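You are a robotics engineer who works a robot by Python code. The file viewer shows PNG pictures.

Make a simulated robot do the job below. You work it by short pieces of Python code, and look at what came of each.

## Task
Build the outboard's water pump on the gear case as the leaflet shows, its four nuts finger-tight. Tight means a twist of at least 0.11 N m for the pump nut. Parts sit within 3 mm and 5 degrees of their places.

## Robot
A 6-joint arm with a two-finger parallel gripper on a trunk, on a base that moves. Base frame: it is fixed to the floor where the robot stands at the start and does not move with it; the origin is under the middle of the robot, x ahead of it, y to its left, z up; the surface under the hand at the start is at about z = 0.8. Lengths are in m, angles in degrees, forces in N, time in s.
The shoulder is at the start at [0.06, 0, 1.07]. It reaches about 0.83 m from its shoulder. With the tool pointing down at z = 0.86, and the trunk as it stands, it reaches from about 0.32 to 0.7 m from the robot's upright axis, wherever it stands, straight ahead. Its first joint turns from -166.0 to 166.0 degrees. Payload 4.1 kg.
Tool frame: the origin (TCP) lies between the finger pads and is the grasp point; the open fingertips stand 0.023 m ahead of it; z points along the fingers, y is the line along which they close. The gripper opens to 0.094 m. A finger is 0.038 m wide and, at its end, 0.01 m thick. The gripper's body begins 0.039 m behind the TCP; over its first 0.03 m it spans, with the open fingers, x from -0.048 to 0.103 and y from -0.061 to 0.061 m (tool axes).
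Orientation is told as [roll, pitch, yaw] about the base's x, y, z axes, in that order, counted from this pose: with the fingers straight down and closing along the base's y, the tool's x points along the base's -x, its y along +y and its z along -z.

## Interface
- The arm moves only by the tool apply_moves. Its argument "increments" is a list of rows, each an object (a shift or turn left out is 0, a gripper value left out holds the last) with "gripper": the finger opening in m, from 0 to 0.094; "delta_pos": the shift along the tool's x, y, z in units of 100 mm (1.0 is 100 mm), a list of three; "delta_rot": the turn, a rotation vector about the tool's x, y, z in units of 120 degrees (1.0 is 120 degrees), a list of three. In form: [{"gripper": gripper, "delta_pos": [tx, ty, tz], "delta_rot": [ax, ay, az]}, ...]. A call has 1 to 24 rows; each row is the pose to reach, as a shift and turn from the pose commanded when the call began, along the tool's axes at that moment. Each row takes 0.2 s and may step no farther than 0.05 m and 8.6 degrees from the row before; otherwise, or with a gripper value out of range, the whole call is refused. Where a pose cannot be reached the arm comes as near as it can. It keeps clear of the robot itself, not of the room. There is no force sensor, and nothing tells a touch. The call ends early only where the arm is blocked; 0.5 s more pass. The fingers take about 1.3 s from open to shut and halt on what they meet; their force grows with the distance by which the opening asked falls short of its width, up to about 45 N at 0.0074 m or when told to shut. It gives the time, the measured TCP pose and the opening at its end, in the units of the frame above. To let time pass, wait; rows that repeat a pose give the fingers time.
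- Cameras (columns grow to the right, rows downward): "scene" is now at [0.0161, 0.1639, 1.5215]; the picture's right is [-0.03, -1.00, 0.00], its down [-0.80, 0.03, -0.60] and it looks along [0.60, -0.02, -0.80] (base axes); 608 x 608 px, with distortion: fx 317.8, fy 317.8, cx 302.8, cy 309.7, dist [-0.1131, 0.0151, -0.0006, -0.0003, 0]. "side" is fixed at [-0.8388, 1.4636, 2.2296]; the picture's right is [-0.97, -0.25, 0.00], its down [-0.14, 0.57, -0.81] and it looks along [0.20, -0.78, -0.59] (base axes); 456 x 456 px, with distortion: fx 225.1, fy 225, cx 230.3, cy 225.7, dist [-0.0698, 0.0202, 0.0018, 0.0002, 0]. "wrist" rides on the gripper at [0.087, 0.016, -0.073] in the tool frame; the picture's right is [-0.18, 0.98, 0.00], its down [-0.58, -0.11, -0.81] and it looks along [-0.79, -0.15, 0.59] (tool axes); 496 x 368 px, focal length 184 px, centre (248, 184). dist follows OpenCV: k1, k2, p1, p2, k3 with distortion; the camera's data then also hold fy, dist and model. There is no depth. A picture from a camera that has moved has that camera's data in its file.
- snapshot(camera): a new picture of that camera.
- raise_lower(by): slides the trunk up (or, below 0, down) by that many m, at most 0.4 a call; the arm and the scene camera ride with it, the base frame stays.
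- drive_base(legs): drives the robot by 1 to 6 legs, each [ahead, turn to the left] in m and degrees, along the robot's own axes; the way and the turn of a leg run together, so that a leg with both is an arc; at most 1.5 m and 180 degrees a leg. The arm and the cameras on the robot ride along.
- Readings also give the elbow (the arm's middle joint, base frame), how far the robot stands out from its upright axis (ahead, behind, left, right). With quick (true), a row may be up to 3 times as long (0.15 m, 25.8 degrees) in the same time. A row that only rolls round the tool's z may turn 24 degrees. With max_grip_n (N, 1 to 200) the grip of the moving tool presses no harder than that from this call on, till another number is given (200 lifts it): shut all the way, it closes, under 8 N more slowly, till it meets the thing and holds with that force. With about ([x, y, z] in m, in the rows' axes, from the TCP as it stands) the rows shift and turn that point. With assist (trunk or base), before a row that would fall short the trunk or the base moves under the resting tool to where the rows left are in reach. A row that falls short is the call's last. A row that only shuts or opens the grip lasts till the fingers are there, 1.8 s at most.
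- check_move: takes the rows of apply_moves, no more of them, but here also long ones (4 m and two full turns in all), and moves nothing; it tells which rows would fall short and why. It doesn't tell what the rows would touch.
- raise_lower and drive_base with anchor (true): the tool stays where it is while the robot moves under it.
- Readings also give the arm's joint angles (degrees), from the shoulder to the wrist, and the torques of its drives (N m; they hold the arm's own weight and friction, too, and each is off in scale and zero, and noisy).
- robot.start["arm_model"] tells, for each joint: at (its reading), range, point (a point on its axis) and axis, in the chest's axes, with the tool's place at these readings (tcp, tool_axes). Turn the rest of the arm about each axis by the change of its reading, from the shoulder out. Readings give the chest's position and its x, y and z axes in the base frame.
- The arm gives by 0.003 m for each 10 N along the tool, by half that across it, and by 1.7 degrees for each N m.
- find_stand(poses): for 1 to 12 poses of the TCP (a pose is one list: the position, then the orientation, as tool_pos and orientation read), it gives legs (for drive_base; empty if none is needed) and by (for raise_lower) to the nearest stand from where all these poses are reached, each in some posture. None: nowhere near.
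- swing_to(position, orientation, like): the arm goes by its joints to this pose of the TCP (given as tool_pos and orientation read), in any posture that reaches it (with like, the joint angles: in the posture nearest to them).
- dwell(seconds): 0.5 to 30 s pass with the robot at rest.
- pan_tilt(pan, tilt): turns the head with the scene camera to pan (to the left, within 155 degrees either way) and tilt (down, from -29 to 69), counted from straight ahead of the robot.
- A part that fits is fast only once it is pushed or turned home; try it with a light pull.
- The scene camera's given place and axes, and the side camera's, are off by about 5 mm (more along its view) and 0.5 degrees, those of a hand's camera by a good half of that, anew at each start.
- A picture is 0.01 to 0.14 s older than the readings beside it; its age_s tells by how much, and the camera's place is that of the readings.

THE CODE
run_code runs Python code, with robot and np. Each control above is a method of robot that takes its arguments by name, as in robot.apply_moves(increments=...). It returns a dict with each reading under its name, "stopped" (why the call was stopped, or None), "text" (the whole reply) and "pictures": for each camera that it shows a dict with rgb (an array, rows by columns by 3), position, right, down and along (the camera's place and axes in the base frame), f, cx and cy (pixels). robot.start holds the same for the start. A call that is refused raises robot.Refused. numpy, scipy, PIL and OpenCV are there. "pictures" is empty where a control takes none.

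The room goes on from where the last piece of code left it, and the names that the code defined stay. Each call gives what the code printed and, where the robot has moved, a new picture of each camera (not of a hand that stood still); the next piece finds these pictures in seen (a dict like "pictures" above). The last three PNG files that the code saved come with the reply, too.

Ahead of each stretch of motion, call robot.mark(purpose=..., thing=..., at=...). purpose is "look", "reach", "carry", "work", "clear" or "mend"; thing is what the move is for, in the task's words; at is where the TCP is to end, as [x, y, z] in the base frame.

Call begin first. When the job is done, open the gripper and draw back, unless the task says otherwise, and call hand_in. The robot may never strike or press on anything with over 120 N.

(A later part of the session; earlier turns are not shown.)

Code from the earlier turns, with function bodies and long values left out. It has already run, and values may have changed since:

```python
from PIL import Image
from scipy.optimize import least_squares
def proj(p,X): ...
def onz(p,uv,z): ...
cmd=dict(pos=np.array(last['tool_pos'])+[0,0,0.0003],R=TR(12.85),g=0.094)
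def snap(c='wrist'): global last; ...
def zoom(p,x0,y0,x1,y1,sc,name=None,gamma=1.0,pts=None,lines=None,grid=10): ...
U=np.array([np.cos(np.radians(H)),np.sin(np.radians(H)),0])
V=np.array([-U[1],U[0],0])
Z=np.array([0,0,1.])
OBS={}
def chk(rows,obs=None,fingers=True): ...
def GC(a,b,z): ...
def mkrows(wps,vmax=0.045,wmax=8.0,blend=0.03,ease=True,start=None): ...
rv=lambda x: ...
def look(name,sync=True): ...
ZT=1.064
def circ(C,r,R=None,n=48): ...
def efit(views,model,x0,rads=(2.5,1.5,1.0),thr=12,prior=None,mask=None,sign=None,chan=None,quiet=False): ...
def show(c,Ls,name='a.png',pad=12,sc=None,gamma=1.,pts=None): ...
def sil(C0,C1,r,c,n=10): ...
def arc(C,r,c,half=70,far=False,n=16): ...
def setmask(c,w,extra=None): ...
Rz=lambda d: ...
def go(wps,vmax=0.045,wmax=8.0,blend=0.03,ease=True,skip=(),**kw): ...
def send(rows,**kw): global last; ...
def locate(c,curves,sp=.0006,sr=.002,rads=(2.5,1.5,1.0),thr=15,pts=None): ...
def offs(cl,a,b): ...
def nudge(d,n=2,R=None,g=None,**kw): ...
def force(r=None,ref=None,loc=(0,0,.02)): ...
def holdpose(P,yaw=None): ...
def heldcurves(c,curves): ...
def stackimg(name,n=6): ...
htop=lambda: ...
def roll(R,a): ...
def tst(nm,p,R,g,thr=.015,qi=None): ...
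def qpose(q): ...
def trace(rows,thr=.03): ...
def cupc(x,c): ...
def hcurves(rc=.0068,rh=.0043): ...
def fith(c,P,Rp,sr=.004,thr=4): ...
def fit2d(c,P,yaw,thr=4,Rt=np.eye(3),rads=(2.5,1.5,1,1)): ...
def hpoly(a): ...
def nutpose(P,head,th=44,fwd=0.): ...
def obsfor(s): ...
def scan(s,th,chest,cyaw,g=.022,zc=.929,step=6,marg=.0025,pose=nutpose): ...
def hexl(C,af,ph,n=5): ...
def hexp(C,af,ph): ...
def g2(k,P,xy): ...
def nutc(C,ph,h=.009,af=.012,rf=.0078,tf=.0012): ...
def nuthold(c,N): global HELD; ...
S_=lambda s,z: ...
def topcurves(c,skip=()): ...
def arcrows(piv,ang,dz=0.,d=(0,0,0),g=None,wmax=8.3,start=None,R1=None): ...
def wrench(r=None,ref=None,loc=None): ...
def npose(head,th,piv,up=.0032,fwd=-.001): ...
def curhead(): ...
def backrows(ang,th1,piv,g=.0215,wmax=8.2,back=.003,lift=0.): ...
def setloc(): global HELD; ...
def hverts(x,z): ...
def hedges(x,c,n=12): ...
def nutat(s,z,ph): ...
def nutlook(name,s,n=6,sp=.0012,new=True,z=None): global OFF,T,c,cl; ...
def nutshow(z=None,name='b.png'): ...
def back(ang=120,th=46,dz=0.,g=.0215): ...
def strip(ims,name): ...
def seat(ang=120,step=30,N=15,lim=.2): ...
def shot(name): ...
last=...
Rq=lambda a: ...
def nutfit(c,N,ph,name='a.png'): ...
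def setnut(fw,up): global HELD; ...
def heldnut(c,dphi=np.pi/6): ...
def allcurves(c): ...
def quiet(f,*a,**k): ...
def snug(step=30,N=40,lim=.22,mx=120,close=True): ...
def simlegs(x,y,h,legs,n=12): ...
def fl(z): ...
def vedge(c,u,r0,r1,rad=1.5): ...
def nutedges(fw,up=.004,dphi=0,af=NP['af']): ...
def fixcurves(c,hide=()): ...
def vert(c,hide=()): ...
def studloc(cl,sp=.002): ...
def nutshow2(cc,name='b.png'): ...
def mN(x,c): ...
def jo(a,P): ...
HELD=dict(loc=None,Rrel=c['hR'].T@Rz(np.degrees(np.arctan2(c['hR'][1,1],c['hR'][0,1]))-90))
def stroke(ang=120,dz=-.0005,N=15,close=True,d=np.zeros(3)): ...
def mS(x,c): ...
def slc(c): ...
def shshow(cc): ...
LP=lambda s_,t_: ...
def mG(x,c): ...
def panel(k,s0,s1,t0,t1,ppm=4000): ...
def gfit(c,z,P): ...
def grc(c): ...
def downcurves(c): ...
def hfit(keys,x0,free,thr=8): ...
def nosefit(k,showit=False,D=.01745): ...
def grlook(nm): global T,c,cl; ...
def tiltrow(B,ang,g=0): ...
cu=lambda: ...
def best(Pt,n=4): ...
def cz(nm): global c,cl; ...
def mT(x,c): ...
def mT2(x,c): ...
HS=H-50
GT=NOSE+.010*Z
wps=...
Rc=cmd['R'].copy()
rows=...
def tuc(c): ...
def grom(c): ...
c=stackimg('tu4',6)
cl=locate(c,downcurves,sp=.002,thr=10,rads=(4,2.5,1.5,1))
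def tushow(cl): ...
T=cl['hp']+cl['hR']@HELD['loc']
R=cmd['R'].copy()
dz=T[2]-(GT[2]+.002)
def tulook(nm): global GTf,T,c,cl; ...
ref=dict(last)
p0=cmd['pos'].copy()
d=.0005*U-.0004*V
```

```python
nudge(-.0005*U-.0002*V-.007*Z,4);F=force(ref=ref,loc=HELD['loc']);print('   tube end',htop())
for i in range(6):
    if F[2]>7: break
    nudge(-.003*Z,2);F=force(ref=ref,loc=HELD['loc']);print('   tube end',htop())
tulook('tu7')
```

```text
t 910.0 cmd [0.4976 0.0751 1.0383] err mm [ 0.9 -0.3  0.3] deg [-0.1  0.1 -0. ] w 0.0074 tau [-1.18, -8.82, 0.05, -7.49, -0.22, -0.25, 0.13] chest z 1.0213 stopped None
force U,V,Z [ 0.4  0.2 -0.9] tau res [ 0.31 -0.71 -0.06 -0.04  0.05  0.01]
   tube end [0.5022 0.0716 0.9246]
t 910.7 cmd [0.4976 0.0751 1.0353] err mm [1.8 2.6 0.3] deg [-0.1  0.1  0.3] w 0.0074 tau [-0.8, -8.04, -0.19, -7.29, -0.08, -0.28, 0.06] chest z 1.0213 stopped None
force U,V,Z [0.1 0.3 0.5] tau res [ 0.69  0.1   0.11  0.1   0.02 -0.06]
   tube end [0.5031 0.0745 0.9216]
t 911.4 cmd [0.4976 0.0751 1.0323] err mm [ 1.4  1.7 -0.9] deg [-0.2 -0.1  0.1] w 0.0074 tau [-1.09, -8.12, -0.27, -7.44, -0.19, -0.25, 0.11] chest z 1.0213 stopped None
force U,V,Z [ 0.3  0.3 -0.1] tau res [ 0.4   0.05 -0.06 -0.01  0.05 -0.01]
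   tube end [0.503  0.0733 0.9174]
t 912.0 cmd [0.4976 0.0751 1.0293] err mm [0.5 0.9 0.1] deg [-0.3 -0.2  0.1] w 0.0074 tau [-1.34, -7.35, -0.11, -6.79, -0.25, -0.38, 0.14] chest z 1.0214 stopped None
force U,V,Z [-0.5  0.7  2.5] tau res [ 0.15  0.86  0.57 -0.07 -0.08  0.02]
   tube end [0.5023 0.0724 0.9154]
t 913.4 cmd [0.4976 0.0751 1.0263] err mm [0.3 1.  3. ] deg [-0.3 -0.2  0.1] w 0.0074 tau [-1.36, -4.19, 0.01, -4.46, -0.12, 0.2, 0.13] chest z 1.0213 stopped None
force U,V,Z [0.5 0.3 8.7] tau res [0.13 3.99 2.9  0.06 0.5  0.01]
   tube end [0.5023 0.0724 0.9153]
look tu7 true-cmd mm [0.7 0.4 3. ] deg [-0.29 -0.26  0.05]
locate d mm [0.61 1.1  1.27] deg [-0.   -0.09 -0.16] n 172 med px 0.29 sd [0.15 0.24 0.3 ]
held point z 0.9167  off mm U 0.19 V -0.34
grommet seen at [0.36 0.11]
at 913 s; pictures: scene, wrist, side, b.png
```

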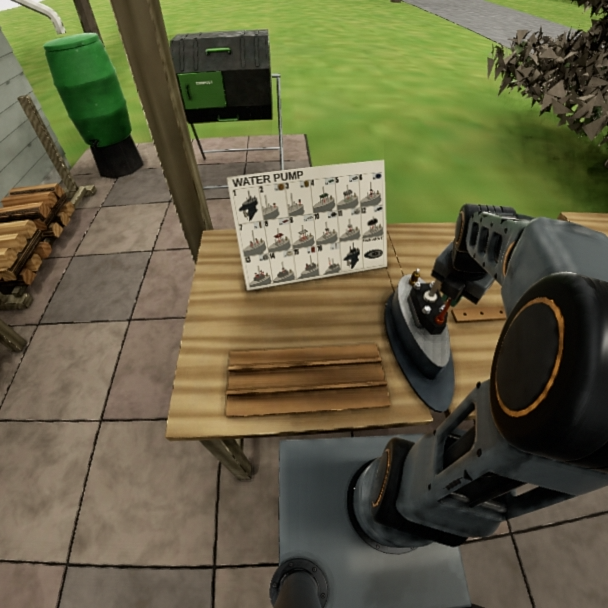

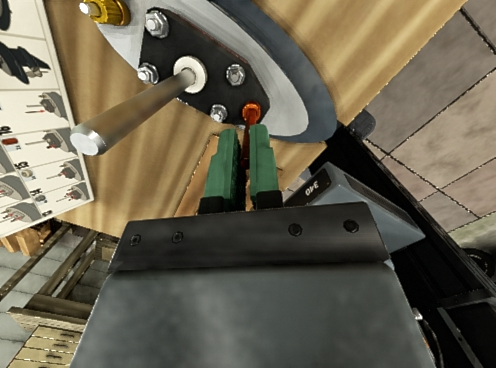

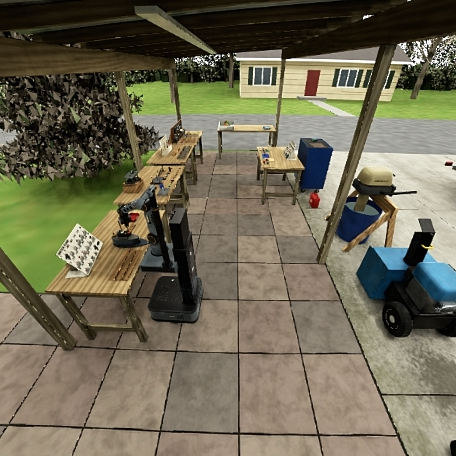

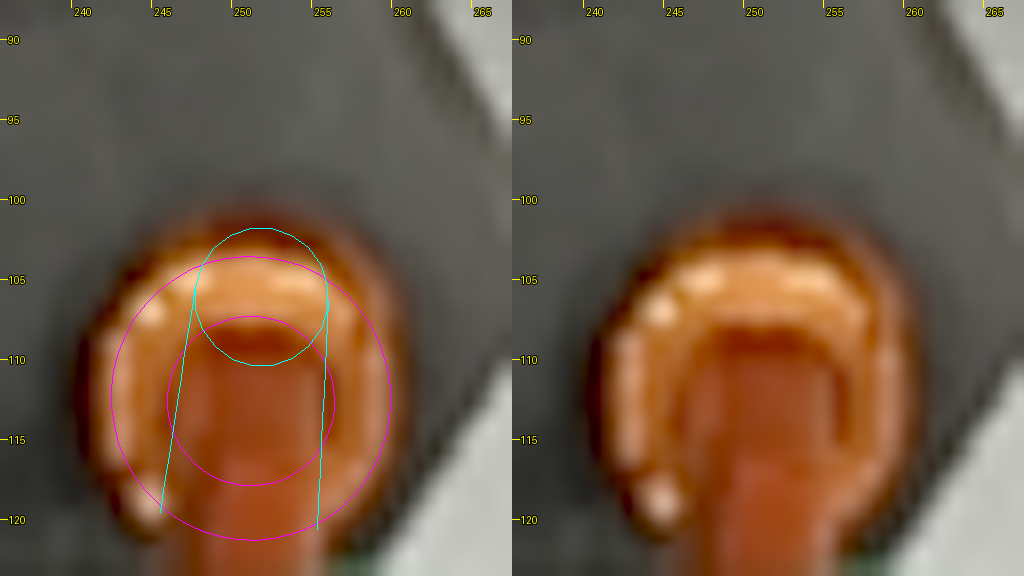

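```python
p0=cmd['pos'].copy();R=cmd['R'].copy()
pe=p0+.075*Z-.03*U-.05*V
robot.mark(purpose='clear',thing='copper tube',at=list(pe))
send([(p0+.0028*Z,R,0),(p0+.0028*Z,R,.03),(p0+.0028*Z,R,.03)])
OBS['tube']=(np.array([GT*[1,1,0]+z*Z for z in np.linspace(.936,1.026,19)]),.0045)
go([(p0+.045*Z,R,.05),(pe,R,.05)],vmax=.028,blend=.012)
c=look('end1',sync=False);c=stackimg('end1',6);setmask(c,last['gripper_width'],[])
cl=locate(c,downcurves,sp=.002,thr=10,rads=(4,2.5,1.5,1))
def mT3(x,c):
    C0=np.array([x[0],x[1],.936]);C1=np.array([x[2],x[3],1.0255]);return sil(C0+.06*(C1-C0),C0+.92*(C1-C0),.0045,c,14)+[circ(C1,.0037,n=16),arc(C0,.0087,c,120,n=24)]
x=efit([cl],mT3,np.r_[GT[:2],GT[:2]],rads=(5,3,2,1.2),thr=10);dd=np.r_[x[2:]-x[:2],0]
print('foot',np.round([(np.r_[x[:2],0]-GT)@U*1000,(np.r_[x[:2],0]-GT)@V*1000],1),'lean deg',np.degrees([dd@U/.0895,dd@V/.0895]).round(1))
show(cl,downcurves(cl)+[(L,1) for L in mT3(x,cl)],'a.png',pad=14,gamma=.7)
```

```text
t 914.7 cmd [0.4976 0.0751 1.0291] err mm [ 0.5  1.6 -0.6] deg [-0.  -0.2  0. ] w 0.0297 tau [-1.13, -8.46, -0.12, -7.59, -0.17, -0.2, 0.11] chest z 1.0213 stopped None
rows 8 ik 0 q end [  31.6   -9.1    0.   115.8   -4.5   59.9 -161.4] max step 5.0 clear {'shaft': (0.0229, 'finger', 0), 'tube': (0.0186, 'finger', 0)}
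t 916.5 cmd [0.4793 0.0197 1.1013] err mm [ 2.4  2.1 -0.9] deg [-0.1 -0.1  0.2] w 0.05 tau [-0.78, -6.97, -0.12, -7.83, -0.2, -0.3, 0.04] chest z 1.0213 stopped None
look end1 true-cmd mm [ 2.4  1.6 -0.3] deg [-0.13 -0.05  0.14]
locate d mm [0.05 0.67 1.53] deg [-0.05 -0.08 -0.12] n 191 med px 0.24 sd [0.31 0.41 0.46]
fit [0.50293, 0.07392, 0.50461, 0.06872] n 59 med px 0.22 sd mm [0.13 0.25 0.26 0.28]
foot [-0.2  0.8] lean deg [ 0.3 -3.5]
show a.png origin 123 29 sc 6
at 917 s; pictures: scene, wrist, side, a.png
```

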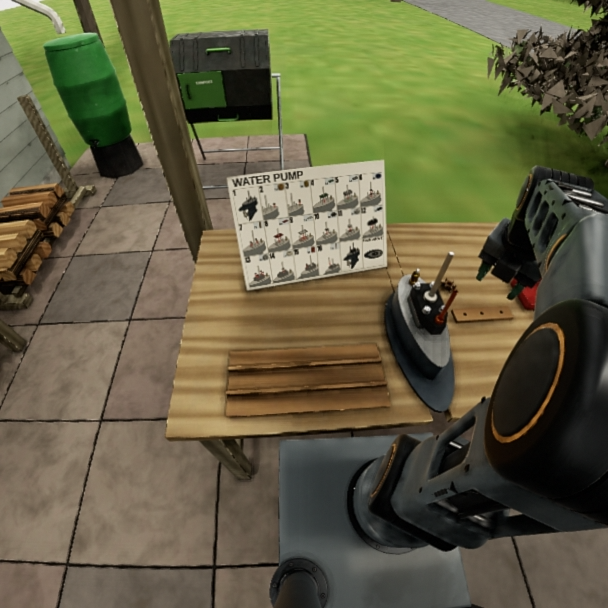

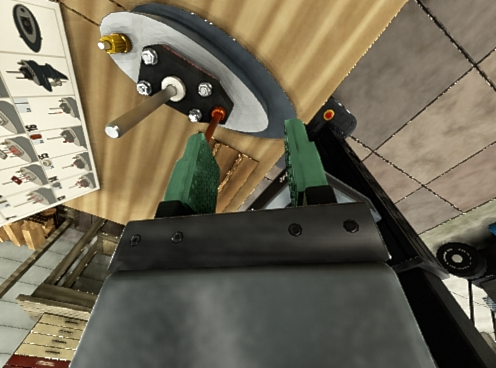

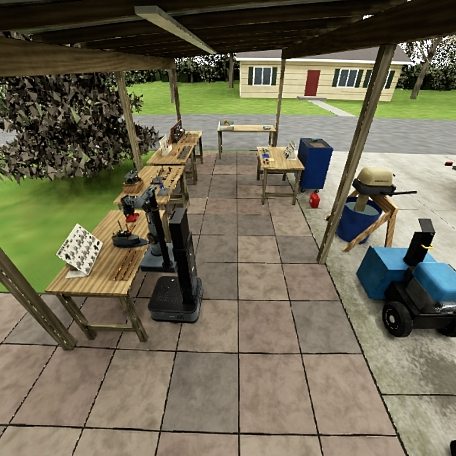

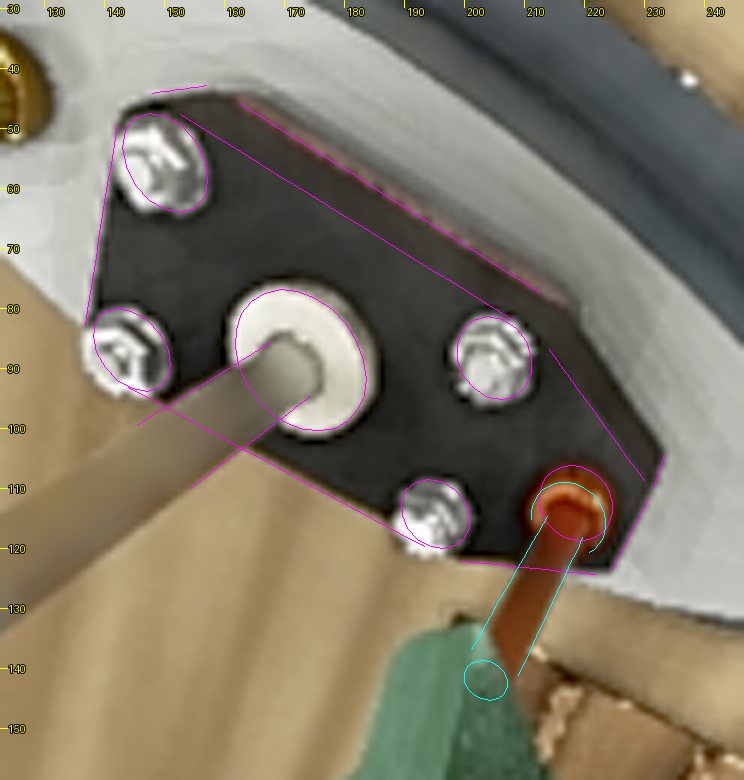

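```python
ss=[snap('scene') for i in range(8)];sc=dict(ss[0]);sc['rgb']=np.mean([p['rgb'].astype(np.float32) for p in ss],0)
def camx(y):
    Rr=rv(y[3:]);return dict(sc,position=np.array(sc['position'])+y[:3],right=Rr@sc['right'],down=Rr@sc['down'],along=Rr@sc['along'])
Pk=[GC(0,0,ZT),GT,S_('NL',.937),S_('FL',.937),GC(0,0,.936)];print(proj(sc,np.array(Pk)))
zoom(sc,405,240,475,335,10,'a.png',gamma=.7)
```

```text
[[456.0786 249.503 ]
 [444.4021 314.9867]
 [431.6905 304.5767]
 [422.312  279.9982]
 [435.1597 291.8303]]
at 917 s; pictures: a.png
```

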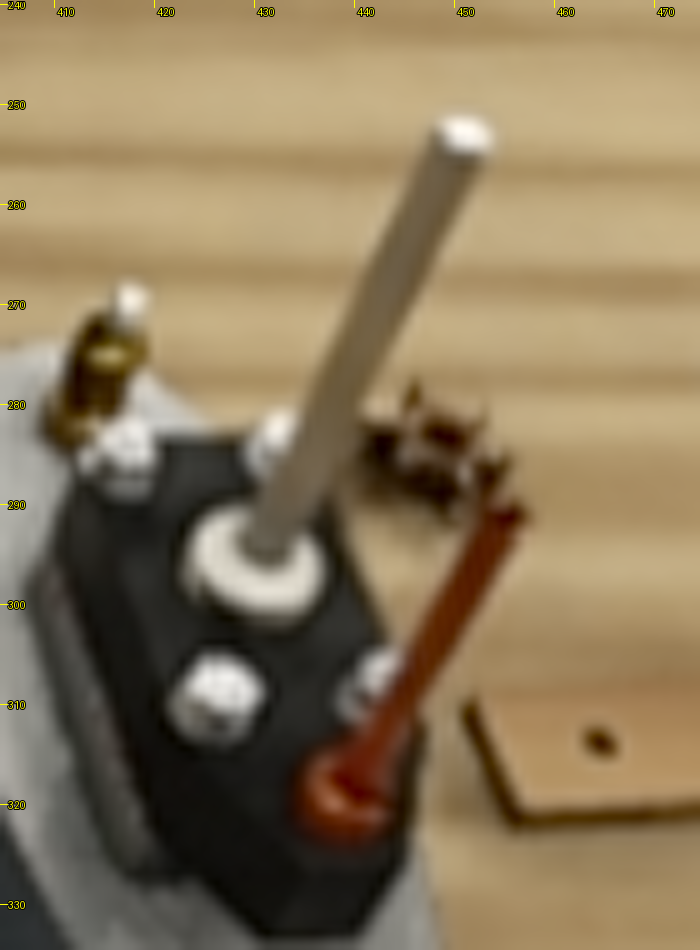

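```python
pts=[(GC(0,0,ZT),(451.0,252.9)),(S_('NL',.939),(426.8,307.8)),(GC(.092,0,.9244),(417.6,269.4)),(S_('FL',.939),(417.6,283.2)),(GT,(439.6,318.4))]
y=least_squares(lambda y:np.r_[(proj(camx(y),np.array([a for a,b in pts]))-[b for a,b in pts]).ravel()/.3,y[:3]/.006,y[3:]/.01],np.zeros(6),x_scale=1e-3);c2=camx(y.x);print((y.fun[:10]*.3).round(2))
TOP=GT*[1,1,0]+1.0255*Z;print('upright top would be at',proj(c2,TOP))
P=onz(c2,(455.0,290.8),1.0255);dd=P-TOP;print('top off mm',round(dd@U*1000,1),round(dd@V*1000,1),'lean deg',np.degrees(np.linalg.norm(dd)/.11).round(1))
zoom(sc,425,275,470,330,14,'a.png',gamma=.7,lines=[(proj(c2,L),1) for L in sil(GT,TOP,.0045,c2)+[circ(TOP,.0045),circ(GT,.0087)]])
zoom(cl,190,100,235,150,14,'b.png',gamma=.7,lines=[(proj(cl,L),1) for L in sil(GT,TOP,.0045,cl)+[circ(TOP,.0045),circ(GT,.0087)]])
```

```text
[-0.07  0.17  0.27 -0.24 -0.22  0.19  0.18 -0.35 -0.13  0.2 ]
upright top would be at [455.3778 291.2141]
top off mm 1.1 0.4 lean deg 0.6
at 917 s; pictures: a.png, b.png
```

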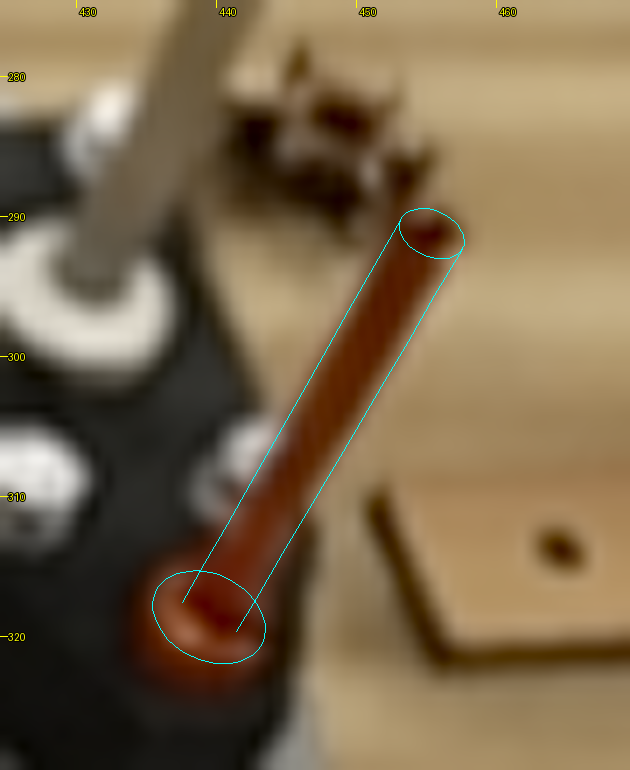

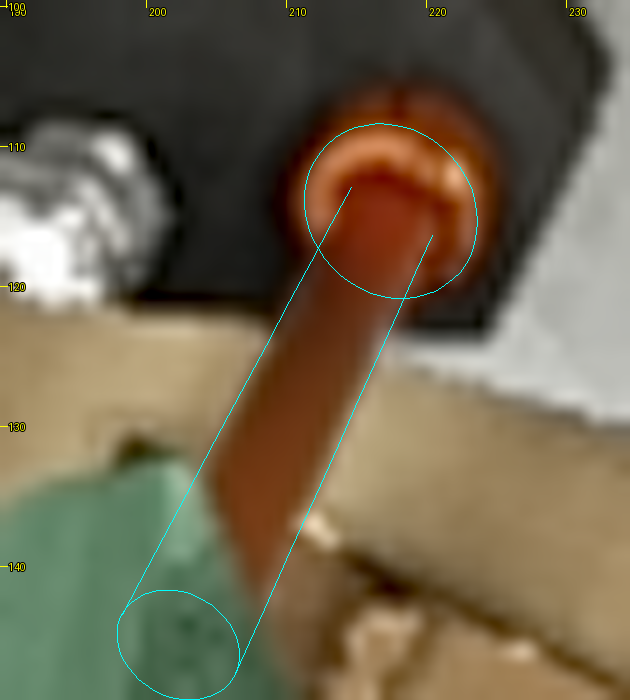

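```python
pe=cmd['pos']+.07*Z-.02*U-.04*V
robot.mark(purpose='clear',thing='water pump',at=list(pe))
go([(pe,Rz(-8)@cmd['R'],.07)],vmax=.035)
zoom(snap('scene'),150,150,600,450,2,'a.png')
```

```text
rows 7 ik 0 q end [  38.4   -8.4    0.   103.3   -4.4   71.8 -161.1] max step 4.1 clear {}
t 918.3 cmd [ 0.4685 -0.0237  1.1713] err mm [0.4 1.  0.2] deg [0.  0.  0.2] w 0.0702 tau [-0.92, -7.82, -0.15, -8.31, -0.11, -0.14, 0.07] chest z 1.0213 stopped None
at 918 s; pictures: scene, wrist, side, a.png
```

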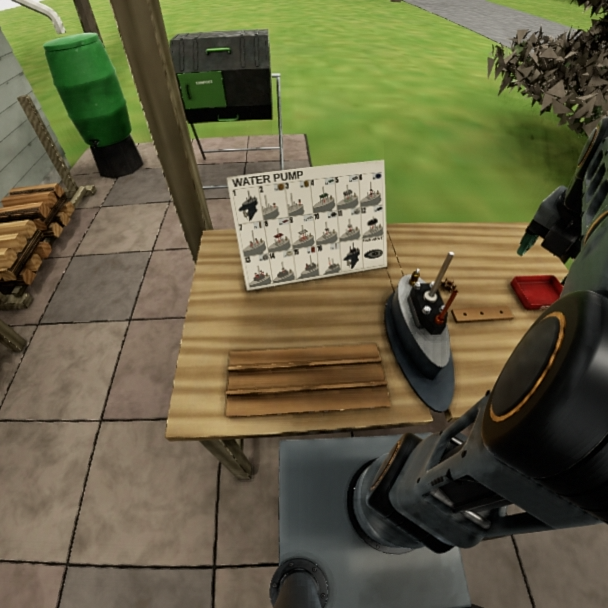

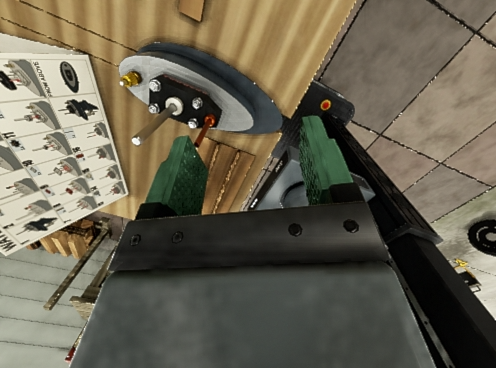

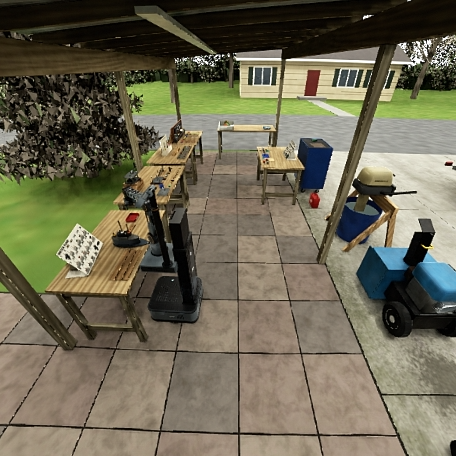

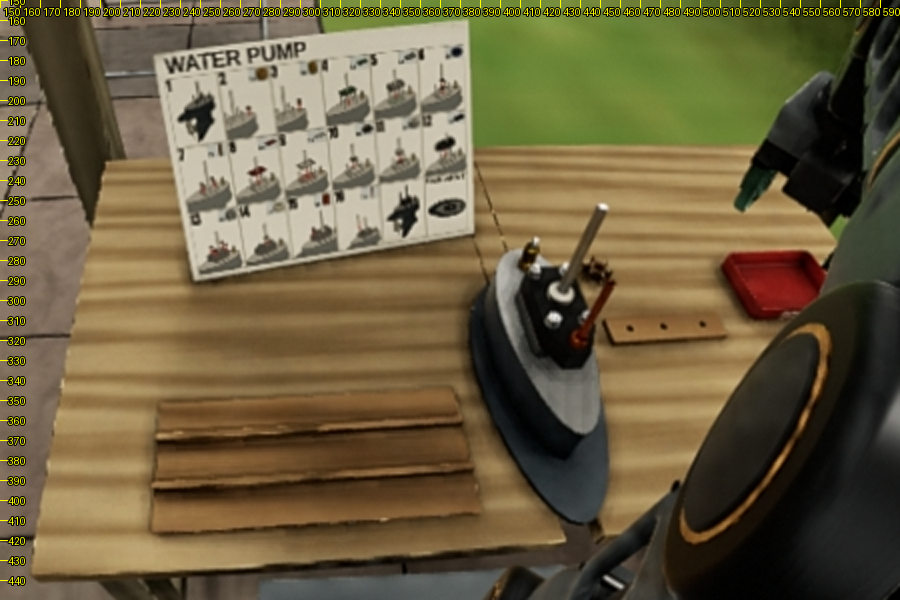

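Request:
hand_in()

```text
Handed in.
```

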